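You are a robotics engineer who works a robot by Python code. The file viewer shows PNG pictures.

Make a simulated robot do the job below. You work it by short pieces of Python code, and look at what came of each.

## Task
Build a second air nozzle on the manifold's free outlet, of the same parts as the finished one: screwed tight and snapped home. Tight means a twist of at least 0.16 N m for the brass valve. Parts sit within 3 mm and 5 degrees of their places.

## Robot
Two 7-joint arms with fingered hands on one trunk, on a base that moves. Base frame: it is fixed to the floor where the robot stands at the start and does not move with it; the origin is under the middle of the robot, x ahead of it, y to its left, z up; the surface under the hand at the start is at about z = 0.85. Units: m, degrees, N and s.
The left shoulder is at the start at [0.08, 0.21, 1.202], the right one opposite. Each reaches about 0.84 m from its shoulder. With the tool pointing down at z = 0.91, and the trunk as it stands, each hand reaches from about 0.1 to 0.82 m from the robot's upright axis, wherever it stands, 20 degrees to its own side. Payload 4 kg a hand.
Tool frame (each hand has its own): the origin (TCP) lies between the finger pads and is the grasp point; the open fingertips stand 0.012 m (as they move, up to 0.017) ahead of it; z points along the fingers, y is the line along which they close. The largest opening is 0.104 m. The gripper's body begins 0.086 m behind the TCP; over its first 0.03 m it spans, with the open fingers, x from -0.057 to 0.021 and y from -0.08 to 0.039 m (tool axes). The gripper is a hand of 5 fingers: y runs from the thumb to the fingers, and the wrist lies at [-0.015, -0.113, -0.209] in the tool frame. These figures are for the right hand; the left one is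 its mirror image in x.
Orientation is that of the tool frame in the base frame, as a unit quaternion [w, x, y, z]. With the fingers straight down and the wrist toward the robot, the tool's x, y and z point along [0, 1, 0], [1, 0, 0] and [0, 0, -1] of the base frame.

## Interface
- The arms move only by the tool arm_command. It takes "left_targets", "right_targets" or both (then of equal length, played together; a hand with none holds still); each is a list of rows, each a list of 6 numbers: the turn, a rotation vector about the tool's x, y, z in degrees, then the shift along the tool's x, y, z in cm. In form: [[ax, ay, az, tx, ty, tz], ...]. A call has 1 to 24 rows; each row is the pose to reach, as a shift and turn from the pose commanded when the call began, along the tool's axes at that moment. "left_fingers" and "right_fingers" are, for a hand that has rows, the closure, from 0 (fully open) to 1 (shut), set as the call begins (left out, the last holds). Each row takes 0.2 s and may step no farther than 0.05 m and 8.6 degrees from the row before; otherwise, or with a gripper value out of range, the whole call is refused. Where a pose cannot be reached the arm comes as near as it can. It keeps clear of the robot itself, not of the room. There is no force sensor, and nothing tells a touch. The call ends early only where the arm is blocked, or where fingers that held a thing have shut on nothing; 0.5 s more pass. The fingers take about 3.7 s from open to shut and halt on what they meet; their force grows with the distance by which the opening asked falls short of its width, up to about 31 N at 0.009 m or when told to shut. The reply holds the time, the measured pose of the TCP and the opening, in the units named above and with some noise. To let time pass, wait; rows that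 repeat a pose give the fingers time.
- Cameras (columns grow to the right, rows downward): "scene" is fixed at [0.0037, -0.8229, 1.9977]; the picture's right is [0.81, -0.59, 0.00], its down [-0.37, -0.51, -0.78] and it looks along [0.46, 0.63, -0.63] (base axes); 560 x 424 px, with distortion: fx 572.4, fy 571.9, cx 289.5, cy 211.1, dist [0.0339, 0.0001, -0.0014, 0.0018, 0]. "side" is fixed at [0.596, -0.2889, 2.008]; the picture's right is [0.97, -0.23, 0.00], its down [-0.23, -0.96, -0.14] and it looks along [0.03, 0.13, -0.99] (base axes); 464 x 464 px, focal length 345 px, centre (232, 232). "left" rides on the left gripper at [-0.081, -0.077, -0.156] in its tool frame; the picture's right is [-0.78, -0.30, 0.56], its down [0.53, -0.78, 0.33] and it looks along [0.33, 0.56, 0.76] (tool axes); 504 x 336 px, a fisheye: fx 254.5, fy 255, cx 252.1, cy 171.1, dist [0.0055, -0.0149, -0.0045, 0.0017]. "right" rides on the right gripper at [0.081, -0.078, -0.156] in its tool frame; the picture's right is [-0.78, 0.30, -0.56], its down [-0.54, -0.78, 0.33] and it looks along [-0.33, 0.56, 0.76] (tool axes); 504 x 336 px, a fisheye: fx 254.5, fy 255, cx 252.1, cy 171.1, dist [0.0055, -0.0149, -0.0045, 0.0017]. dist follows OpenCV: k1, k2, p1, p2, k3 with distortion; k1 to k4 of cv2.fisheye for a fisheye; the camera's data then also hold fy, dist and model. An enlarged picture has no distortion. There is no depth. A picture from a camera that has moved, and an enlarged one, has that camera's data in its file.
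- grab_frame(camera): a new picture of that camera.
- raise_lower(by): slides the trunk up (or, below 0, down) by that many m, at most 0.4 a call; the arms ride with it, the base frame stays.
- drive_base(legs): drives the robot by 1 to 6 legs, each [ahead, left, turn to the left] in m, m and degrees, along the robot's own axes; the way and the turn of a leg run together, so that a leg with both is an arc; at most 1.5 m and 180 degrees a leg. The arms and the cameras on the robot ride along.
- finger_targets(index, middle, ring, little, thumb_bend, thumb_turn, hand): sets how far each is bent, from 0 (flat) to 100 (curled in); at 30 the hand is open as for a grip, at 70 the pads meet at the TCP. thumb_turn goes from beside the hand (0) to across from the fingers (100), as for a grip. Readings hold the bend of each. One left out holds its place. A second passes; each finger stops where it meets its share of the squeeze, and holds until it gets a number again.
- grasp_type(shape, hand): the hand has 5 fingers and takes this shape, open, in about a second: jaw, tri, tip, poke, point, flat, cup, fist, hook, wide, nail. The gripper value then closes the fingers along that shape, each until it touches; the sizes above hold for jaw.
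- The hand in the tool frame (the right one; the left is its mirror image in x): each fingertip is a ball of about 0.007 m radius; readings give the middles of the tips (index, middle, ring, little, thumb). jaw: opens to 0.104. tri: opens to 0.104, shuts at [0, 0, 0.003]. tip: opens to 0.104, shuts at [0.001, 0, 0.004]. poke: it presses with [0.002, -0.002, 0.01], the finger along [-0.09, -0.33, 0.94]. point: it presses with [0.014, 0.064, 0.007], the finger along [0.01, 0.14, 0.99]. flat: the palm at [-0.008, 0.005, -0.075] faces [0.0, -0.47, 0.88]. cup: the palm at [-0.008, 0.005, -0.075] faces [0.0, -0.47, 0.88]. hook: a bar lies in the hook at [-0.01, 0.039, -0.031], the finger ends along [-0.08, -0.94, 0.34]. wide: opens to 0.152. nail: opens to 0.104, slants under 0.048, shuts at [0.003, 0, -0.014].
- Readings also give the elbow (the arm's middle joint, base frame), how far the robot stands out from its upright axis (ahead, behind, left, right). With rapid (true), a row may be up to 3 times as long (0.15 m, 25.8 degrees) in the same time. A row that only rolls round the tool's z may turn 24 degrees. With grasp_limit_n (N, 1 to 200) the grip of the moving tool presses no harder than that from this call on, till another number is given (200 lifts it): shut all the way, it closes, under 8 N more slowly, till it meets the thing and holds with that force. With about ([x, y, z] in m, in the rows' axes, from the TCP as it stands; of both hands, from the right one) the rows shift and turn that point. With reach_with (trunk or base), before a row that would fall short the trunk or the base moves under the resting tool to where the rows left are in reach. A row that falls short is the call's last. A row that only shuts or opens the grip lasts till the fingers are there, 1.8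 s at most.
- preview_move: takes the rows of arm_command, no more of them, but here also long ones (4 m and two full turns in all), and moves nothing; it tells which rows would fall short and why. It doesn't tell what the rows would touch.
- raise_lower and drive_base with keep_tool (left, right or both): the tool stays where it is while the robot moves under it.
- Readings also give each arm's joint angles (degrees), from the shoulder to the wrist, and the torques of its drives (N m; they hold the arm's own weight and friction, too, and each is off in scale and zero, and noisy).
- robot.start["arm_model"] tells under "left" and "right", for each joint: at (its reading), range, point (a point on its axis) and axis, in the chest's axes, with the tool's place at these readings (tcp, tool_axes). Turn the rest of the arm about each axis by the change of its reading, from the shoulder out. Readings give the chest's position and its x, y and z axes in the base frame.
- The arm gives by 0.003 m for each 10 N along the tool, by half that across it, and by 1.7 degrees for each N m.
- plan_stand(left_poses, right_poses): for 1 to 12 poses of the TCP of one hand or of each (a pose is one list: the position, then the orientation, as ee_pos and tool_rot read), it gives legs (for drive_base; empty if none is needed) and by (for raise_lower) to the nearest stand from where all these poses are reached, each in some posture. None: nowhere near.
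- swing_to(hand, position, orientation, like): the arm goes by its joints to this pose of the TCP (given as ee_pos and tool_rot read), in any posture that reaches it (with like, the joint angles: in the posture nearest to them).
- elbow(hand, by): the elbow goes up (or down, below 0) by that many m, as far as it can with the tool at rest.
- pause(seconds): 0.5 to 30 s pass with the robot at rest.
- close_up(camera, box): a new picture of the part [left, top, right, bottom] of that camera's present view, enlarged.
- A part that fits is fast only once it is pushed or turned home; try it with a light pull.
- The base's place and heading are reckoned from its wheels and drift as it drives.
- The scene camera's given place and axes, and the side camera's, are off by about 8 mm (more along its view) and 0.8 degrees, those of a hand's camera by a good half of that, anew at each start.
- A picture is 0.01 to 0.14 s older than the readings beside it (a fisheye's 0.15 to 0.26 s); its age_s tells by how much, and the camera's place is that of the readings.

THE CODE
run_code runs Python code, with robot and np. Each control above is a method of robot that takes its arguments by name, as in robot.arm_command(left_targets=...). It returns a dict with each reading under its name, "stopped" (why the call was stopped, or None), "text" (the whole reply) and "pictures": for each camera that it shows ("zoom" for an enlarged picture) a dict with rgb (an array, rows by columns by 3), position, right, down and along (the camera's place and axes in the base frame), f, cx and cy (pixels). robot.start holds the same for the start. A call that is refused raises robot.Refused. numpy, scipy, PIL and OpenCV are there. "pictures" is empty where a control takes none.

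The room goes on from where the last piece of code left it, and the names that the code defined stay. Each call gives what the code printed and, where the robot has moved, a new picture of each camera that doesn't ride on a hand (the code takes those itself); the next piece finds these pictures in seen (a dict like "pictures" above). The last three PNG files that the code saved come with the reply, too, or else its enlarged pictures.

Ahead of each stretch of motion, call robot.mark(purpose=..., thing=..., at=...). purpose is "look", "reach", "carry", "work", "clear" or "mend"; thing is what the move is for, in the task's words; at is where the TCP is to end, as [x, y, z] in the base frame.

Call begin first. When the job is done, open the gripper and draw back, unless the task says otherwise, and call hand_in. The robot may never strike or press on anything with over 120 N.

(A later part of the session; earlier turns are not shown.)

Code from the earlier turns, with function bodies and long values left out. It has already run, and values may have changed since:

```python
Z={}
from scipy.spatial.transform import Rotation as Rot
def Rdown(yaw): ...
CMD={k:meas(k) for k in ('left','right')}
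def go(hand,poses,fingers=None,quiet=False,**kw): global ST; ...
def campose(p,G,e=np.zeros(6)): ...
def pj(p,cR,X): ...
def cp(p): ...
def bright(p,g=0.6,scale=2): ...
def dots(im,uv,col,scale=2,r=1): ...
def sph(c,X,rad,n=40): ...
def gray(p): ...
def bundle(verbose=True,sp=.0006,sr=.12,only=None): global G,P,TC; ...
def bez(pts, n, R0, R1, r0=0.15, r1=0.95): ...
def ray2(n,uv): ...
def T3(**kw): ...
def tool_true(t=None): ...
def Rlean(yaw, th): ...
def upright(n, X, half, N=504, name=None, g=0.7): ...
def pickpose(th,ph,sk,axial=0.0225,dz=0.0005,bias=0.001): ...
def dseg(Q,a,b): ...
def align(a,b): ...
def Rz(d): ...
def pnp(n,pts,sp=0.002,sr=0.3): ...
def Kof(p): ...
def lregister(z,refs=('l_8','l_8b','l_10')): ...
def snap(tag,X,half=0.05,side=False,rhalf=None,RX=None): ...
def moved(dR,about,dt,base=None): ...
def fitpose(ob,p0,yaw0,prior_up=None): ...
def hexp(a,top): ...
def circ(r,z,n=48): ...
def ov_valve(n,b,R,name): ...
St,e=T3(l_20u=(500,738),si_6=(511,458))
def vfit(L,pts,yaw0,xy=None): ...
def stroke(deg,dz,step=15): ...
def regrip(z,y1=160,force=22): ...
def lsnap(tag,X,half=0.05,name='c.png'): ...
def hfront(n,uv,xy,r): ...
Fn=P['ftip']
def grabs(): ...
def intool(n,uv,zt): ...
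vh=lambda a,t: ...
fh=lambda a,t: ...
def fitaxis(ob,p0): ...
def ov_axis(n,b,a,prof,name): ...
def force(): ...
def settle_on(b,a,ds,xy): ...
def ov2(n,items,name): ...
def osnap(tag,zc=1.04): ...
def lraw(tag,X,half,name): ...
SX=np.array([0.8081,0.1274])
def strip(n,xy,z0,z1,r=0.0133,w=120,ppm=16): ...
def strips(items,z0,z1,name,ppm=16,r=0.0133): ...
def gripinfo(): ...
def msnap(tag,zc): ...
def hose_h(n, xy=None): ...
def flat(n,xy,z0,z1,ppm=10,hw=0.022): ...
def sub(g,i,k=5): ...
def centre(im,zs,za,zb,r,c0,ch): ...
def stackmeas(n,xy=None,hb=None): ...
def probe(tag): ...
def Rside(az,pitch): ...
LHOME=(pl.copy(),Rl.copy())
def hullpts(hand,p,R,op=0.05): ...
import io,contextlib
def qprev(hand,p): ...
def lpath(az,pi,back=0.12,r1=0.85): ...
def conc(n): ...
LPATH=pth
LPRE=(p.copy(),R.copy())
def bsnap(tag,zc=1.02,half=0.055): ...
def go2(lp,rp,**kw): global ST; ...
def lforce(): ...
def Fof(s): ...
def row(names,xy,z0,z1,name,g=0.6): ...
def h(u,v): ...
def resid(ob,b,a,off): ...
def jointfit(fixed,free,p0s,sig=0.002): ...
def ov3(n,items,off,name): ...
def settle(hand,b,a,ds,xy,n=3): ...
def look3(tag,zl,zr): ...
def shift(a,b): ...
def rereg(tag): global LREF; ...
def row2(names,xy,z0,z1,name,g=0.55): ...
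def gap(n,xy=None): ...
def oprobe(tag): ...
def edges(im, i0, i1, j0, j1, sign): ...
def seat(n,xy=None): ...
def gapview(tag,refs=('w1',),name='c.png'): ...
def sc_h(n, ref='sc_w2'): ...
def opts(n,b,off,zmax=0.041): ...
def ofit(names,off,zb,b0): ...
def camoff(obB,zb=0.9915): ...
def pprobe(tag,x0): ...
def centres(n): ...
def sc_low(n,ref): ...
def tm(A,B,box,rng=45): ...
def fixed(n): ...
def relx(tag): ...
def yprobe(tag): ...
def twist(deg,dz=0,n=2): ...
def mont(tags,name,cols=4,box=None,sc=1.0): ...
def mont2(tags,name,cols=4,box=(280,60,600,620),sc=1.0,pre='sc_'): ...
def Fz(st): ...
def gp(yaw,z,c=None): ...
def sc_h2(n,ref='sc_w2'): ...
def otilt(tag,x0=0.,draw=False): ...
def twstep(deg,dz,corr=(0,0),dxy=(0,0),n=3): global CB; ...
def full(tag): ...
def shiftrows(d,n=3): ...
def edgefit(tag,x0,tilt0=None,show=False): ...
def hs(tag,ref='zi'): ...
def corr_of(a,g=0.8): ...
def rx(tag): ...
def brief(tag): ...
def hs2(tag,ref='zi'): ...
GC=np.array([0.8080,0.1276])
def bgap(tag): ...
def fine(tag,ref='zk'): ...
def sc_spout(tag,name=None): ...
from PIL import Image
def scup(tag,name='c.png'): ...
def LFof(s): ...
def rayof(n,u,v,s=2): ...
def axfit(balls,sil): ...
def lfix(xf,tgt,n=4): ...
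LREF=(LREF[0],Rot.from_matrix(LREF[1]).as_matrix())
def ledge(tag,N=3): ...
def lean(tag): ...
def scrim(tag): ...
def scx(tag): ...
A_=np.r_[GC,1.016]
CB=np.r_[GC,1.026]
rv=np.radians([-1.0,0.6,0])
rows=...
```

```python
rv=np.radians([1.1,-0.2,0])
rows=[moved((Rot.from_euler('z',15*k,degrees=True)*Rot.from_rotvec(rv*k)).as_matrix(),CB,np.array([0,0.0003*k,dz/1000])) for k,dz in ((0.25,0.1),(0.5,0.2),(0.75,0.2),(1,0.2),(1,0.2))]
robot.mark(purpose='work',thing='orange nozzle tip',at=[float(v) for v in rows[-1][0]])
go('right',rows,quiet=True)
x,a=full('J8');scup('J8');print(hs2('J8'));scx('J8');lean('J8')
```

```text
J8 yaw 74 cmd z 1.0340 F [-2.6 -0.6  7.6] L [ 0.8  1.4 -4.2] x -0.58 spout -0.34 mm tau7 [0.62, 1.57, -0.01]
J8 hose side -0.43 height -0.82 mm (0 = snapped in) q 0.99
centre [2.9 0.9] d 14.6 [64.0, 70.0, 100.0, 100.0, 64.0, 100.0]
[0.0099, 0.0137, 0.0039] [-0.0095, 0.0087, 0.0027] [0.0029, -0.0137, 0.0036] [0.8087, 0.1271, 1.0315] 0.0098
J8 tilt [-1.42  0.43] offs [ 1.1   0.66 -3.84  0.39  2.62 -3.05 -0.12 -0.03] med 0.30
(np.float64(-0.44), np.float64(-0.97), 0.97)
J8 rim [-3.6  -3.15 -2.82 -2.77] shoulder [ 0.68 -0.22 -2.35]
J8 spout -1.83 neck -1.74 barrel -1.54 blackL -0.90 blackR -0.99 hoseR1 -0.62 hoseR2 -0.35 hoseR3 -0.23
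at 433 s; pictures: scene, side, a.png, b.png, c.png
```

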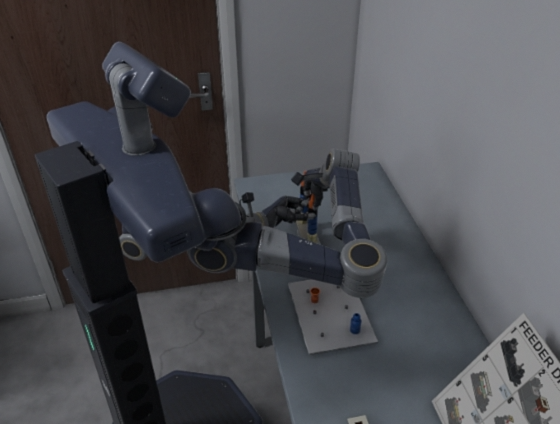

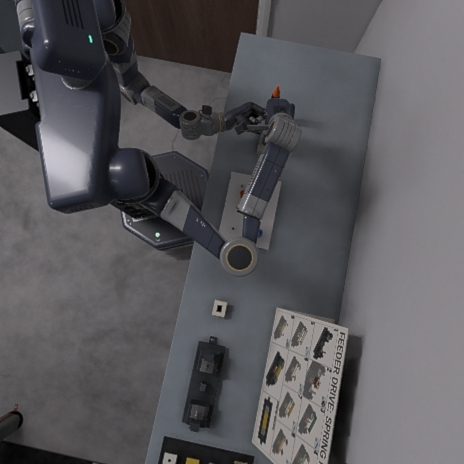

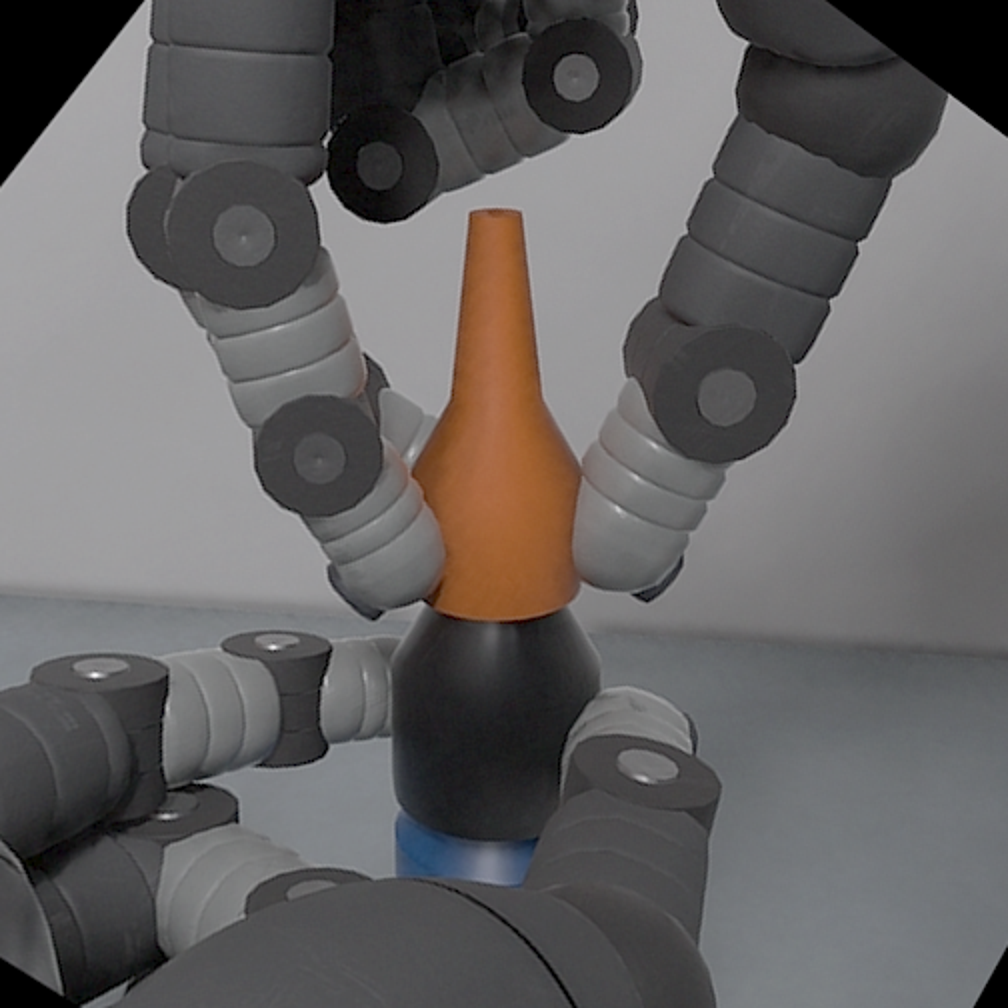

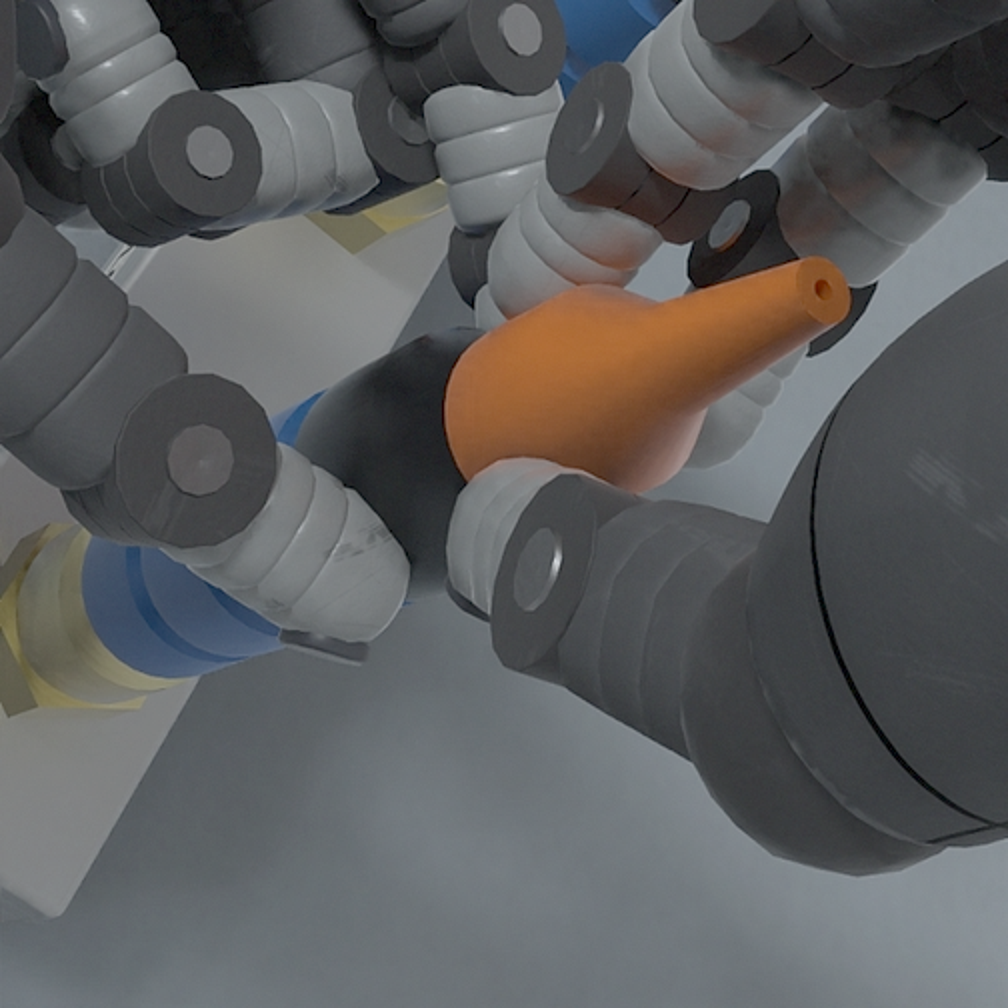

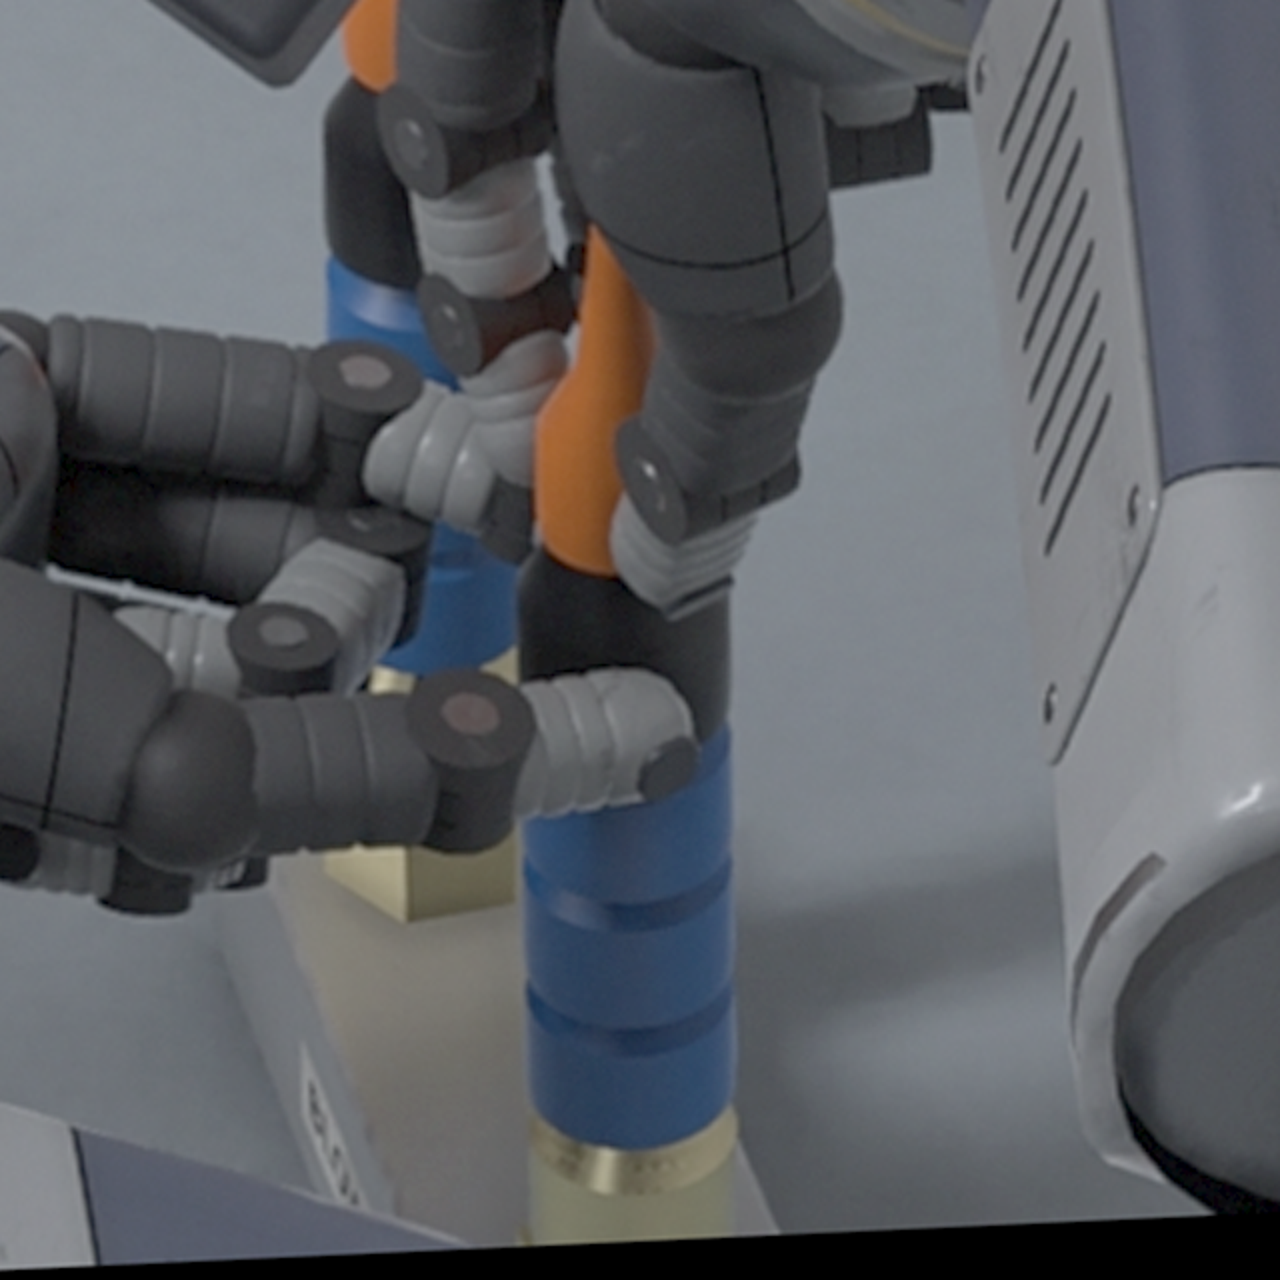

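```python
pl,Rl=CMD['left'];pr,Rr=CMD['right'];print(pl)
ks=(0.3,0.65,1,1)
lp=[(pl+np.array([-0.0003,-0.0010,-0.0075])*k,Rl) for k in ks]
rp=[(pr+np.array([0.0004,-0.0003,-0.0034])*min(1,k*1.5),Rr) for k in ks]
robot.mark(purpose='mend',thing='blue hose',at=[float(v) for v in lp[-1][0]])
go2(lp,rp)
x,a=full('J9');scup('J9');print(hs2('J9'));scx('J9');lean('J9')
```

```text
[0.8065 0.1303 0.996 ]
t=434.3 left pos [0.8065 0.1313 0.9961] err_mm [0.3 2.  7.6] rot_err [-0.5  -0.78  0.35] yaw 48.3 open 0.0217 stopped None
   q [-17.8, -1.2, -36.3, 106.1, 106.7, 52.3, -25.7] tau [-1.62, -1.73, -0.02, 1.11, 0.79, 0.49, -0.66] chest z 1.203
t=434.3 right pos [0.8099 0.1279 1.0305] err_mm [ 2.   1.6 -0.1] rot_err [ 0.23 -0.18 -0.35] yaw 73.7 open 0.0107 stopped None
   q [44.2, 87.2, -80.7, 97.8, 102.4, -61.8, -23.0] tau [-2.03, 8.52, 4.48, 1.53, 0.67, 0.52, -0.05] chest z 1.203
J9 yaw 74 cmd z 1.0306 F [-4.2  1.1 -1.2] L [  0.3  -0.8 -12.6] x 0.45 spout -0.16 mm tau7 [0.67, 0.52, -0.05]
J9 hose side -0.14 height -0.13 mm (0 = snapped in) q 0.99
centre [2.9 0.9] d 14.6 [65.0, 70.0, 100.0, 100.0, 64.0, 100.0]
[0.0099, 0.0137, 0.0039] [-0.0095, 0.0087, 0.0027] [0.0021, -0.0137, 0.003] [0.8099, 0.1279, 1.0305] 0.0107
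J9 tilt [ 1.32 -0.37] offs [-0.8   0.08 -2.06 -0.24  3.33 -2.8  -0.23 -0.02] med 0.35
(np.float64(-0.18), np.float64(-0.11), 0.97)
J9 rim [-1.08 -0.91 -0.84 -0.83] shoulder [-1.5   0.38  0.03]
J9 spout -0.05 neck -0.19 barrel -0.63 blackL -0.10 blackR -0.27 hoseR1 -0.13 hoseR2 -0.11 hoseR3 -0.07
at 434 s; pictures: scene, side, a.png, b.png, c.png
```

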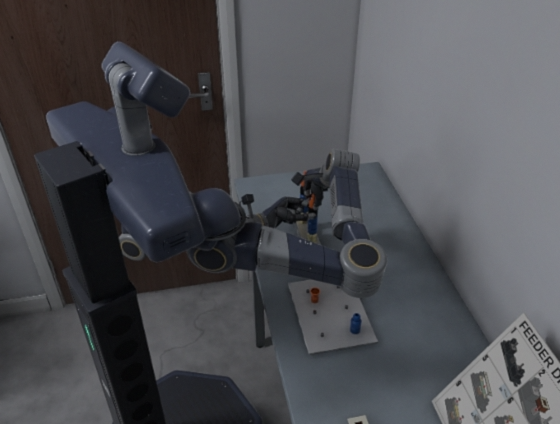

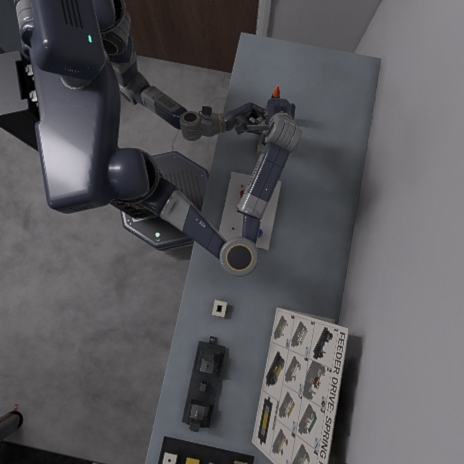

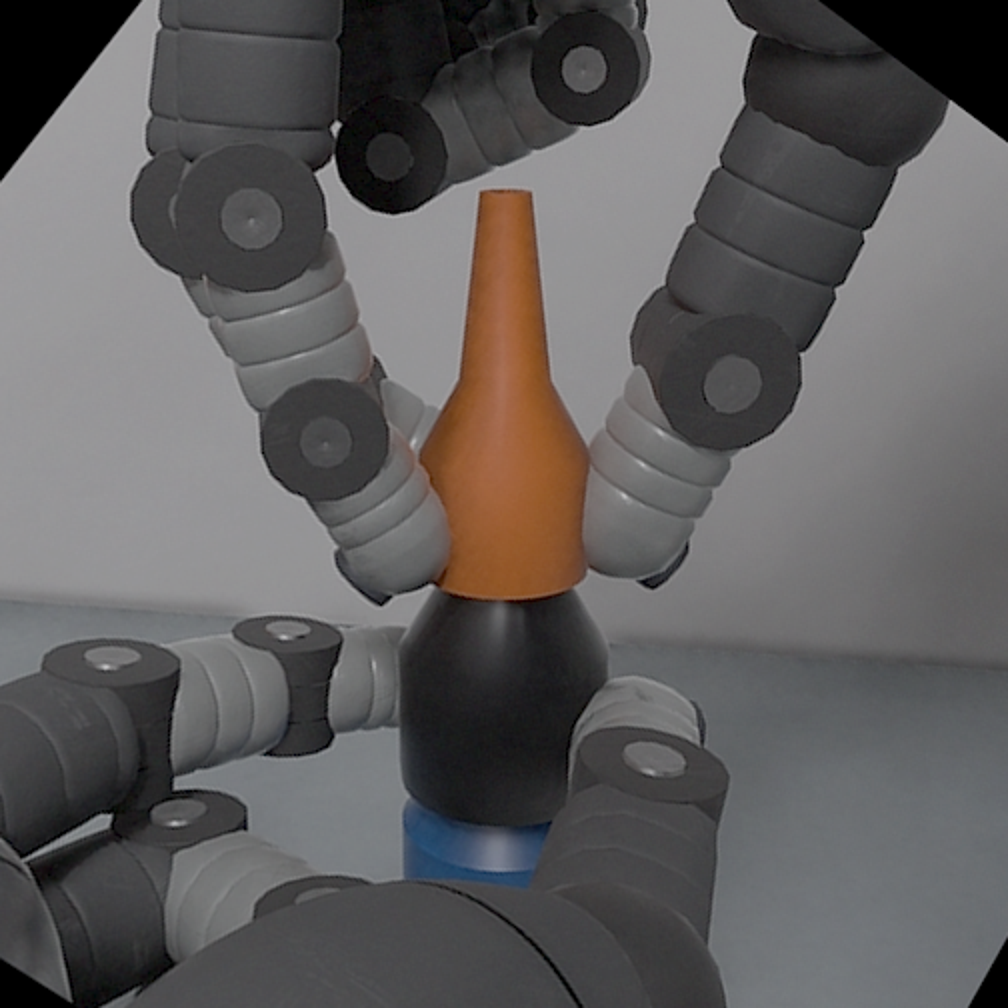

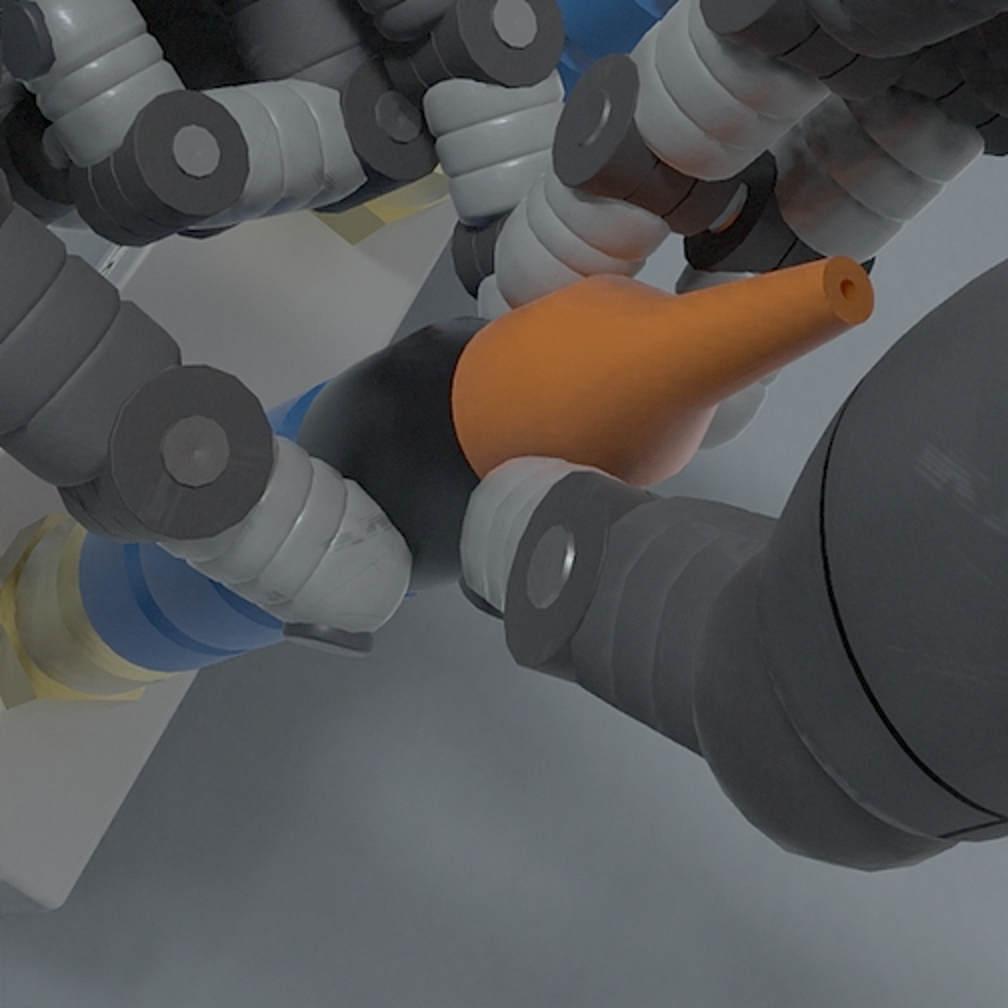

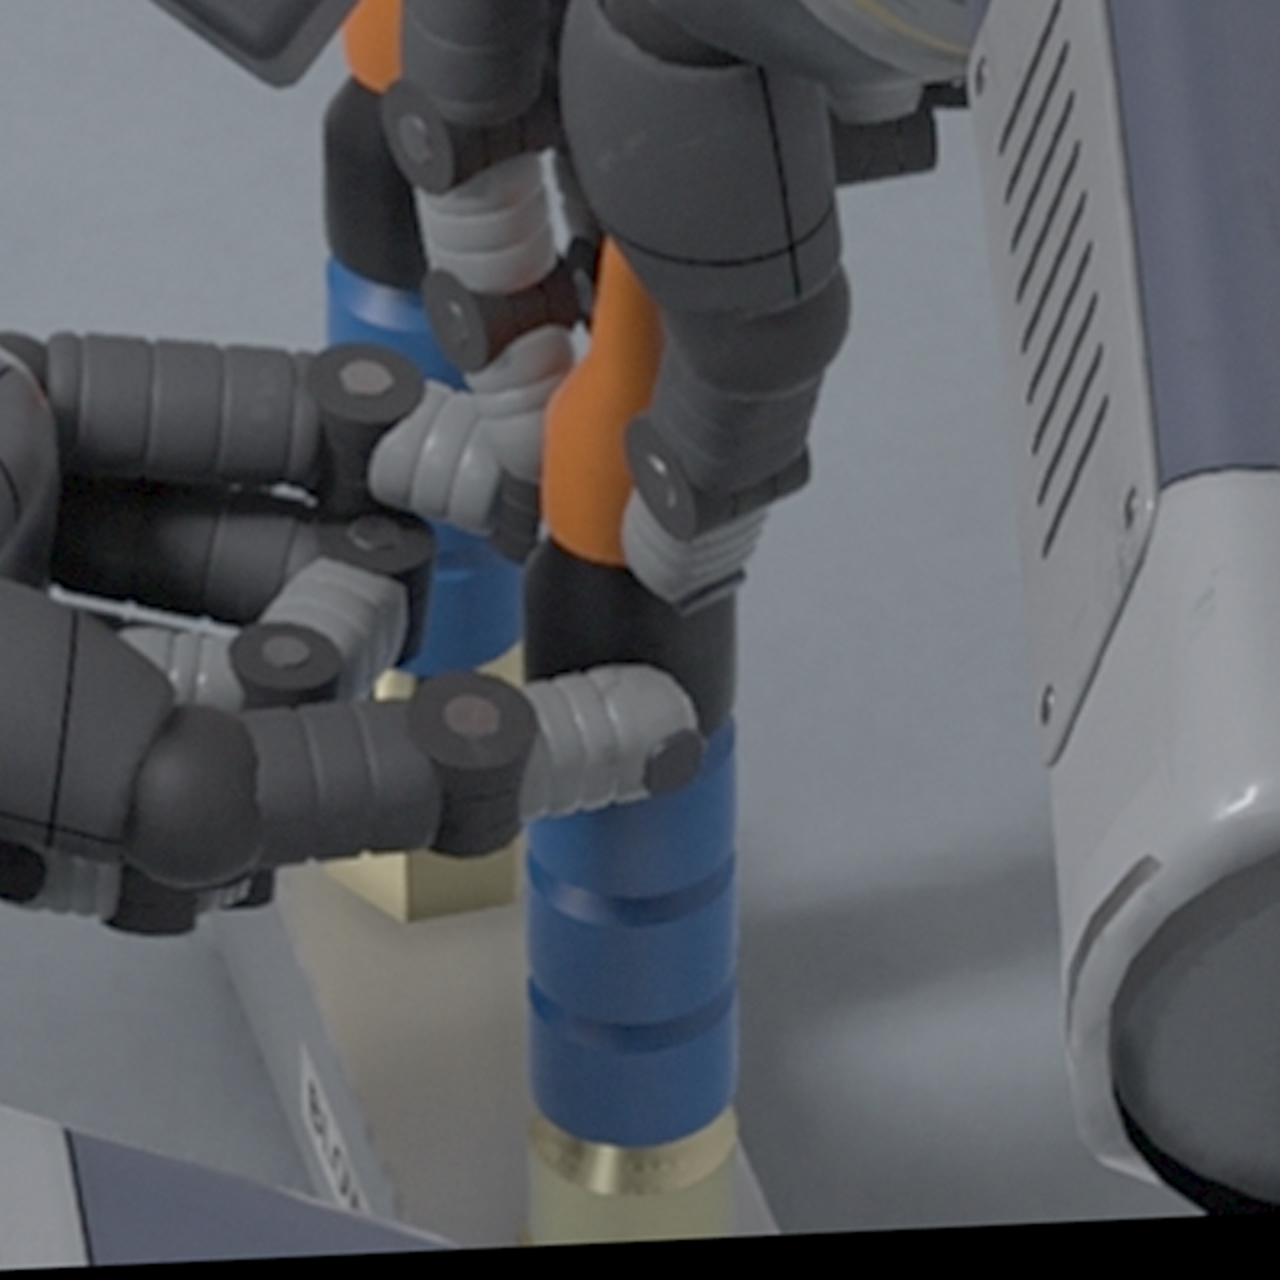

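```python
pl,Rl=CMD['left'];pr,Rr=CMD['right']
p1=np.array([0.8066,0.1302,0.9945])
lp=[(pl+(p1-pl)*k,Rl) for k in (0.3,0.55,0.75,0.9,1,1)]+[(p1+(LREF[0]-p1)*k,Rl) for k in (0.1,0.4,0.75,1,1)]
rp=[(pr+[0,0,d/1000],Rr) for d in (0,0,0,0,0.2,0.8,3,8,14,18,18)]
robot.mark(purpose='clear',thing='new air nozzle',at=[float(v) for v in rp[-1][0]])
go2(lp,rp,left_fingers=0.55,right_fingers=0.58)
x,a=full('K1');scup('K1');fine('K1');print(hs2('K1'),bgap('K1'));scx('K1');lean('K1')
```

```text
t=437.0 left pos [0.8057 0.1321 1.0035] err_mm [-1.5  0.9  0.5] rot_err [-0.12 -0.23  0.2 ] yaw 48.2 open 0.0469 stopped None
   q [-19.4, -0.8, -34.8, 107.5, 108.9, 53.2, -28.6] tau [-0.93, 4.32, 0.65, 7.03, -0.88, -0.27, -0.2] chest z 1.204
t=437.0 right pos [0.8092 0.1267 1.0473] err_mm [ 1.3  0.4 -1.3] rot_err [ 0.13 -0.06 -0.1 ] yaw 73.9 open 0.0448 stopped None
   q [44.1, 89.2, -79.4, 97.7, 104.4, -62.9, -22.6] tau [-0.87, 10.32, 6.06, 0.81, 0.35, 0.95, -0.05] chest z 1.204
K1 yaw 74 cmd z 1.0486 F [-2.9 -1.3  3.9] L [ 2.2 -0.1 -0.7] x -0.71 spout -0.69 mm tau7 [0.35, 0.95, -0.05]
K1 hose side 0.04 height 0.06 mm (0 = snapped in) q 0.98
centre [0.2 0.3] d 30.2 [53.0, 53.0, 95.0, 96.0, 53.0, 100.0]
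[0.009, 0.0292, 0.0038] [-0.0085, 0.0292, 0.0022] [-0.0006, -0.0298, 0.0026] [0.8092, 0.1267, 1.0473] 0.0448
K1 tilt [ 1.48 -0.54] offs [ 2.22  1.31 -1.89  0.06  3.73 -1.52 -0.07 -0.01] med 0.31
K1 x by rim -0.41 by top -0.60 spout 0.33 W 308.6
(np.float64(0.09), np.float64(0.11), 0.9) -3.83
K1 rim [-0.5  -0.53 -0.5  -0.56] shoulder [-0.26 -0.09 -0.07]
K1 spout 0.43 neck 0.29 barrel -0.11 blackL -0.00 blackR -0.05 hoseR1 -0.05 hoseR2 0.02 hoseR3 -0.04
at 437 s; pictures: scene, side, a.png, b.png, c.png
```

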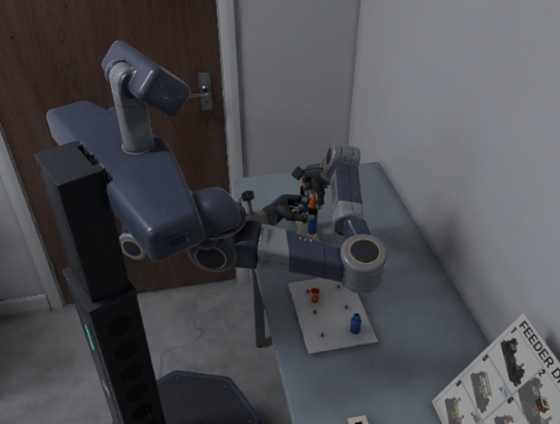

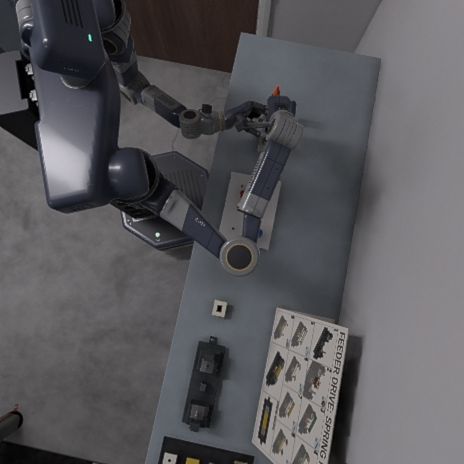

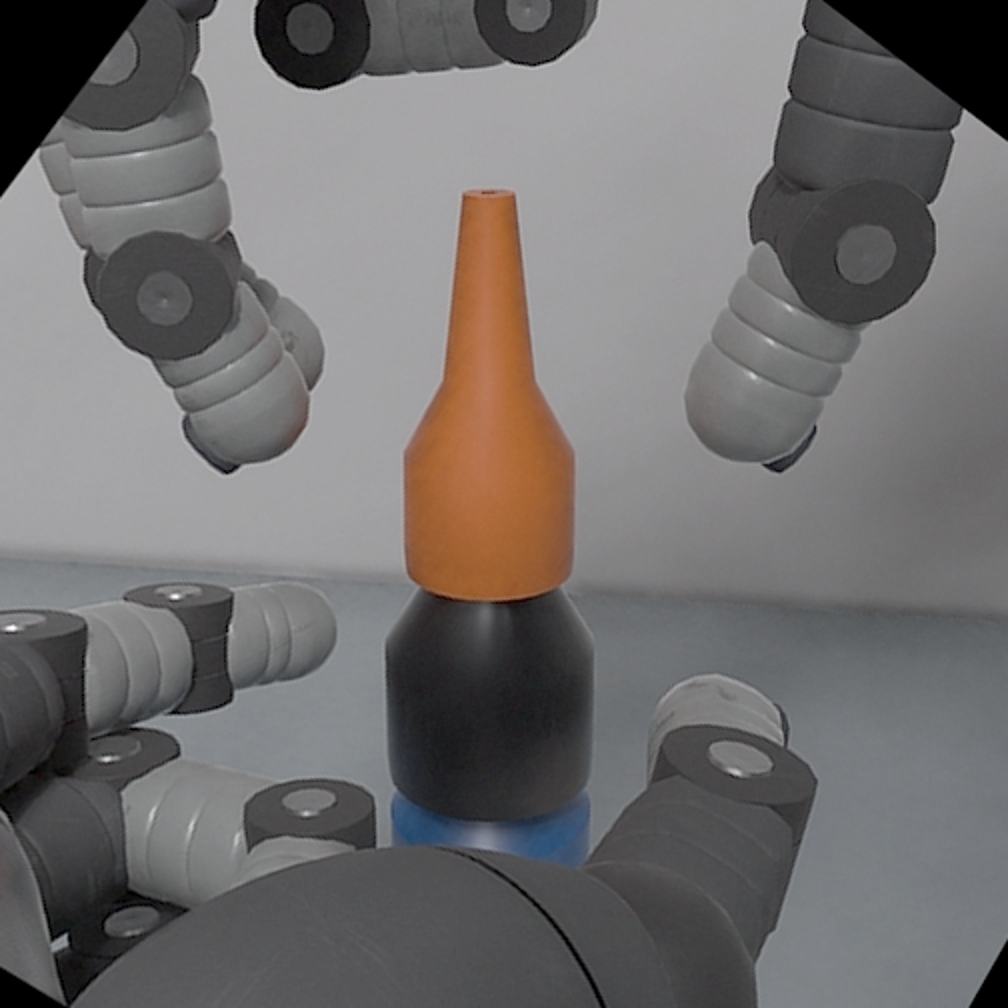

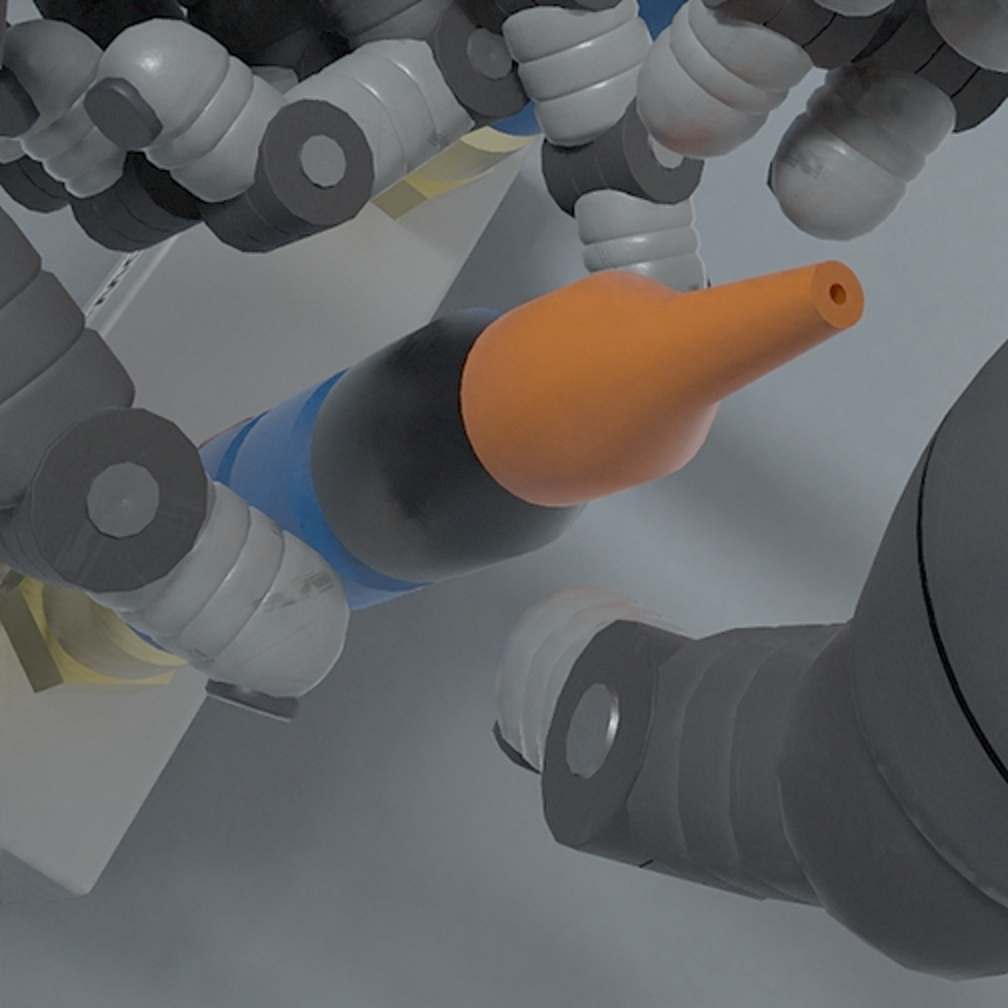

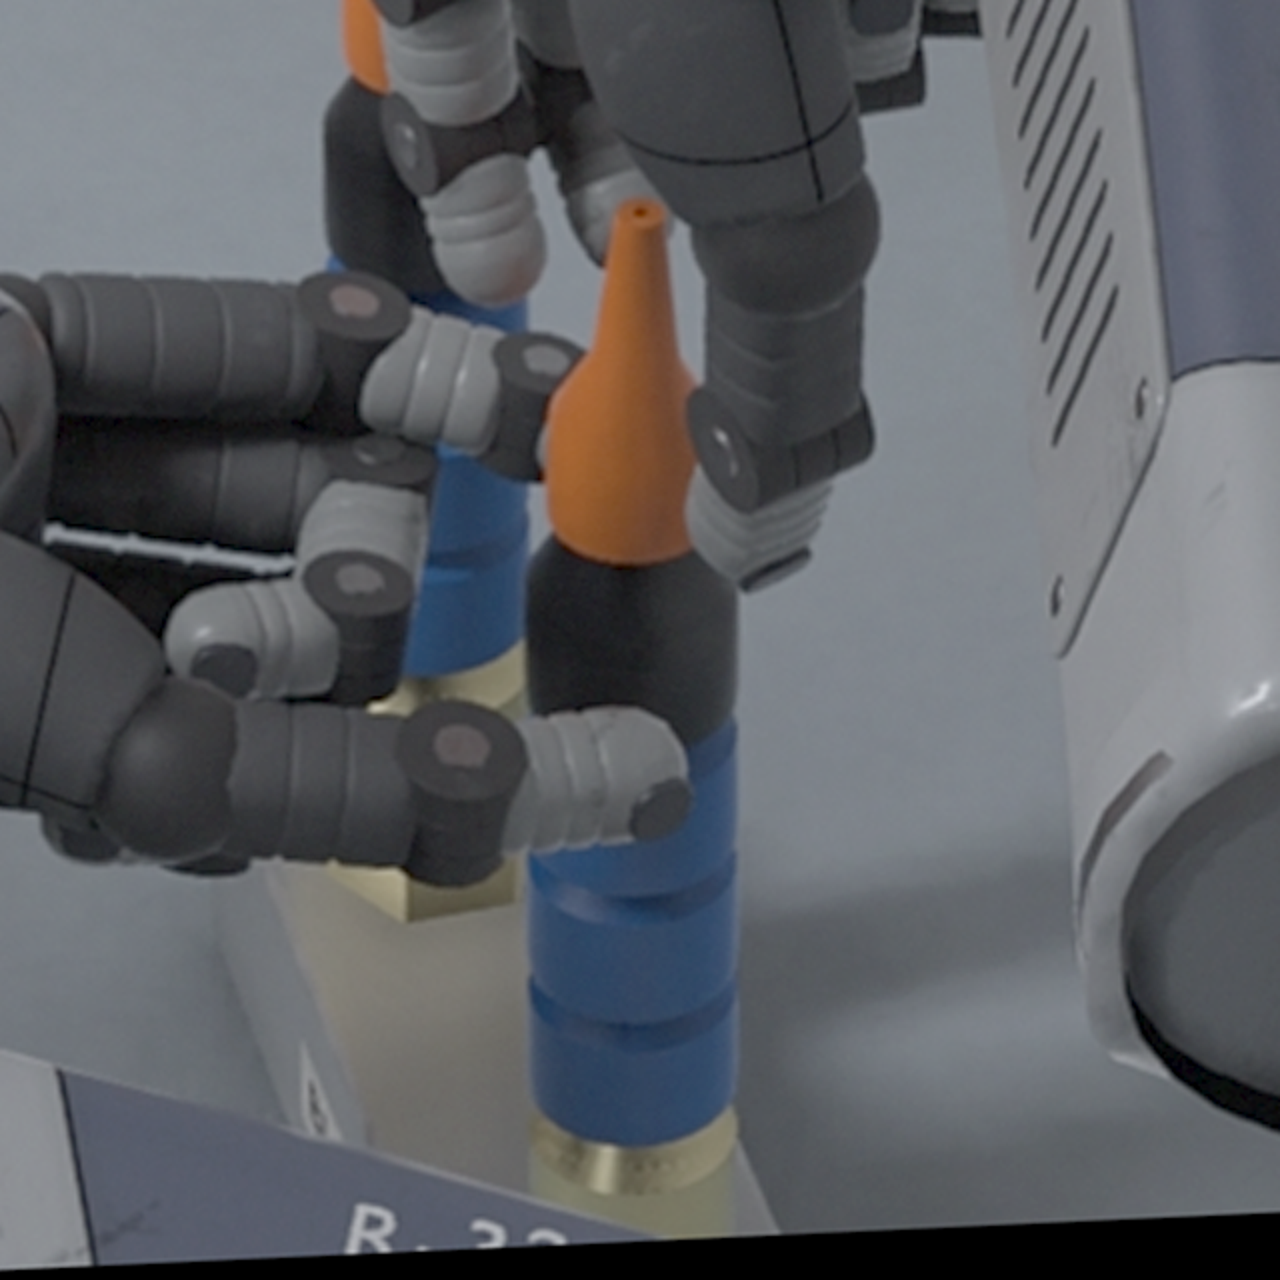

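```python
pl,Rl=CMD['left'];pc,Rc=CMD['right']
lp=[(pl+(LPRE[0]-pl)*k,LPRE[1]) for k in (0.15,0.5,0.9)]+LPATH[:16][::-1]+[LHOME,LHOME]
rp=bez([pc,pc+[0,0,.04],pc+[0,0,.08],pc+[0,0,.115],[0.70,-0.02,1.16]],18,Rc,Rdown(45),r0=0.4,r1=1.0)
rp=list(rp)+[rp[-1]]*(len(lp)-len(rp))
a_,b_=qprev('left',lp),qprev('right',rp);print(len(lp),a_,'|',b_);print(np.array([p for p,_ in rp[:12]]).round(3))
assert 'every row' in a_ and 'every row' in b_
robot.mark(purpose='clear',thing='new air nozzle',at=[float(v) for v in rp[-1][0]])
go2(lp,rp)
```

```text
21 every row is in reach | every row is in reach
[[0.808 0.126 1.052]
 [0.808 0.126 1.057]
 [0.808 0.126 1.064]
 [0.808 0.126 1.073]
 [0.808 0.126 1.082]
 [0.807 0.125 1.092]
 [0.806 0.124 1.103]
 [0.804 0.122 1.114]
 [0.801 0.117 1.124]
 [0.796 0.11  1.134]
 [0.789 0.1   1.142]
 [0.779 0.086 1.149]]
t=441.5 left pos [0.8158 0.3793 0.9849] err_mm [-1.   1.7  0.8] rot_err [ 0.13 -0.29 -0.15] yaw -68.5 open 0.047 stopped None
   q [10.0, 27.2, 29.9, 87.8, 75.7, -112.0, -70.6] tau [-1.34, 8.32, 0.36, 5.7, 1.09, 0.76, -0.05] chest z 1.2012
t=441.5 right pos [ 0.7017 -0.0204  1.1594] err_mm [ 1.7 -0.4 -0.6] rot_err [-0.09 -0.21 -0.03] yaw 45.0 open 0.0448 stopped None
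   q [77.1, 95.1, -49.1, 117.0, 113.5, -85.8, 4.0] tau [-1.2, 8.02, 3.81, -2.36, -0.12, 1.06, -0.12] chest z 1.2012
at 441 s; pictures: scene, side
```

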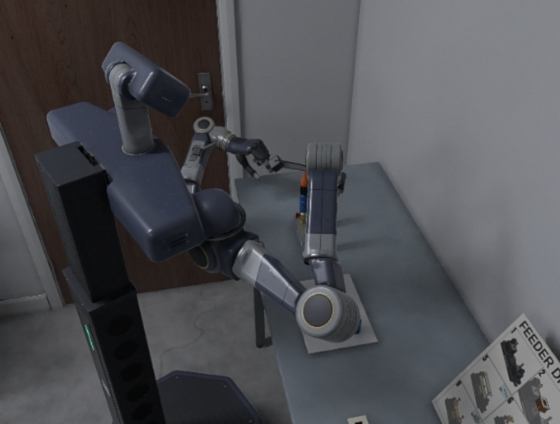

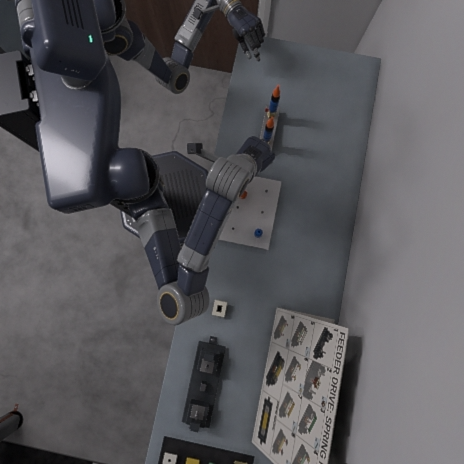

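```python
LHOLD=LREF;LREF=Z['l_u9v']['pose']
rereg('K2');rereg('K3');oprobe('K4')
print('hose',hose_h('l_K4v'),'ref',hose_h('l_q6v'))
stackmeas('l_K4');stackmeas('l_q6')
seat('l_K4t');seat('l_fc',Fn)
with contextlib.redirect_stdout(io.StringIO()):
    lraw('K5',np.r_[(SX+Fn[:2])/2,0.975],0.115,'a.png')
ims=[np.asarray(bright(upright(n,np.r_[St[:2],0.925],0.035),0.6).resize((700,700))) for n in ('l_n4v','l_K4v')]
Image.fromarray(np.hstack(ims)).save('b.png')
z=robot.close_up(camera='side',box=[175,75,355,255])['pictures']['zoom'];bright(dict(z),0.7).save('c.png')
```

```text
l_q6v [-0.93 -0.68] 0.996
l_fc [-0.72  0.01] 0.995
[ 0.0923 -0.0952 -0.149 ]
l_q6v [-0.17 -0.23] 0.996
l_fc [0.11 0.2 ] 0.995
[-0.0015 -0.0003 -0.0014]
force by hand [ 1.   1.  -2.4]
('K4', np.float64(1.16), array([ 1. ,  1. , -2.4]), np.float64(-0.11), np.float64(-0.58))
centre [0.2 0.3] d 30.2 [53.0, 53.0, 95.0, 96.0, 53.0, 100.0]
hose (np.float64(7.95), np.float64(28.89)) ref (np.float64(8.0), np.float64(29.0))
l_K4 top 1.0666 hose c -0.36 tilt -0.01 black dev 0.02 0.00 spout dev -0.72
l_q6 top 1.0663 hose c -0.21 tilt -0.12 black dev -0.03 -0.04 spout dev 0.25
l_K4t    W 266.9  top-to-cone 54.082 mm (scaled 53.890)  centres: body 216.6 cone 216.4 spout 207.9
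l_fc     W 267.1  top-to-cone 54.898 mm (scaled 54.675)  centres: body 217.9 cone 217.5 spout 216.2
at 441 s; pictures: a.png, b.png, c.png
```

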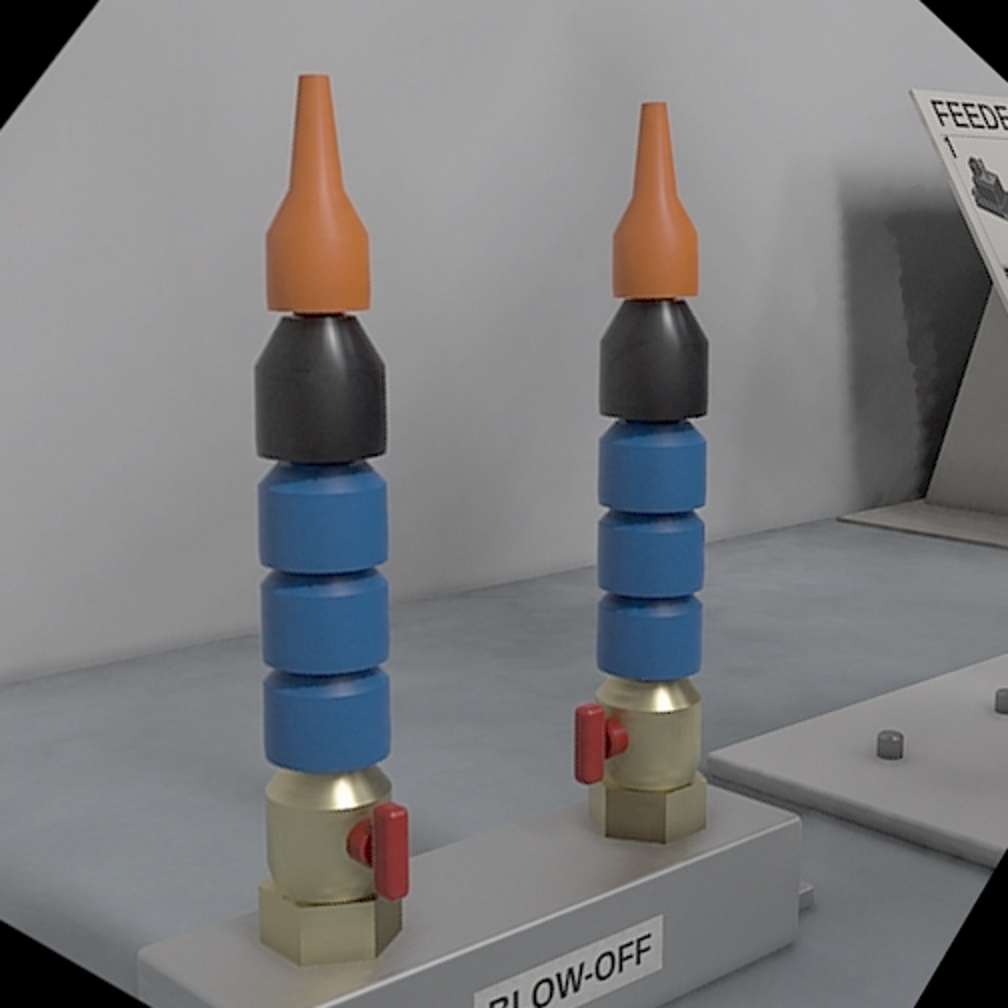

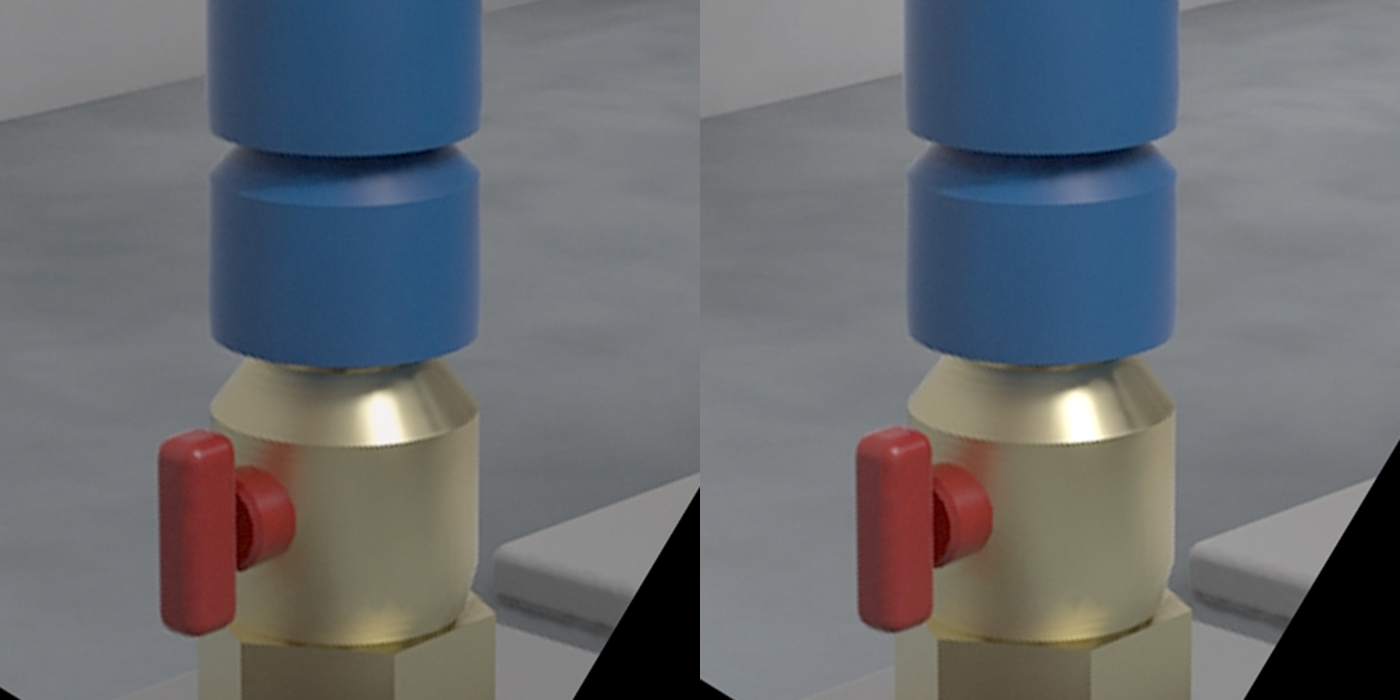

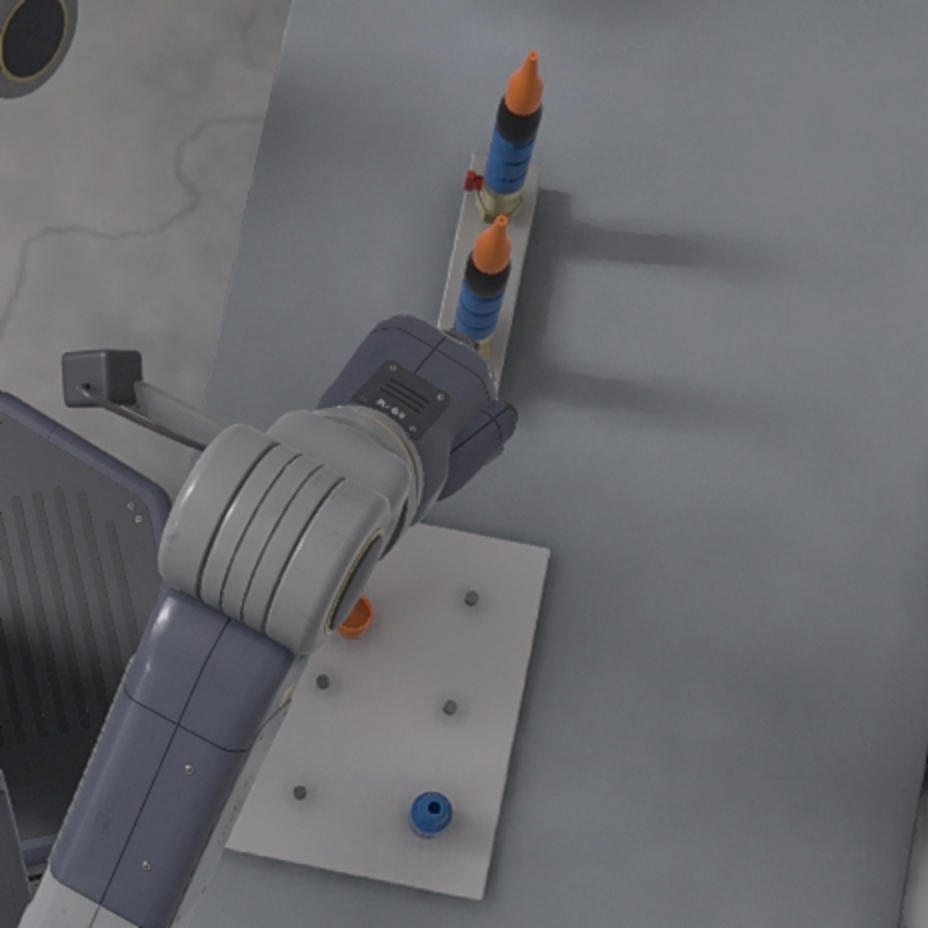

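Request:
hand_in()

```text
Handed in.
```

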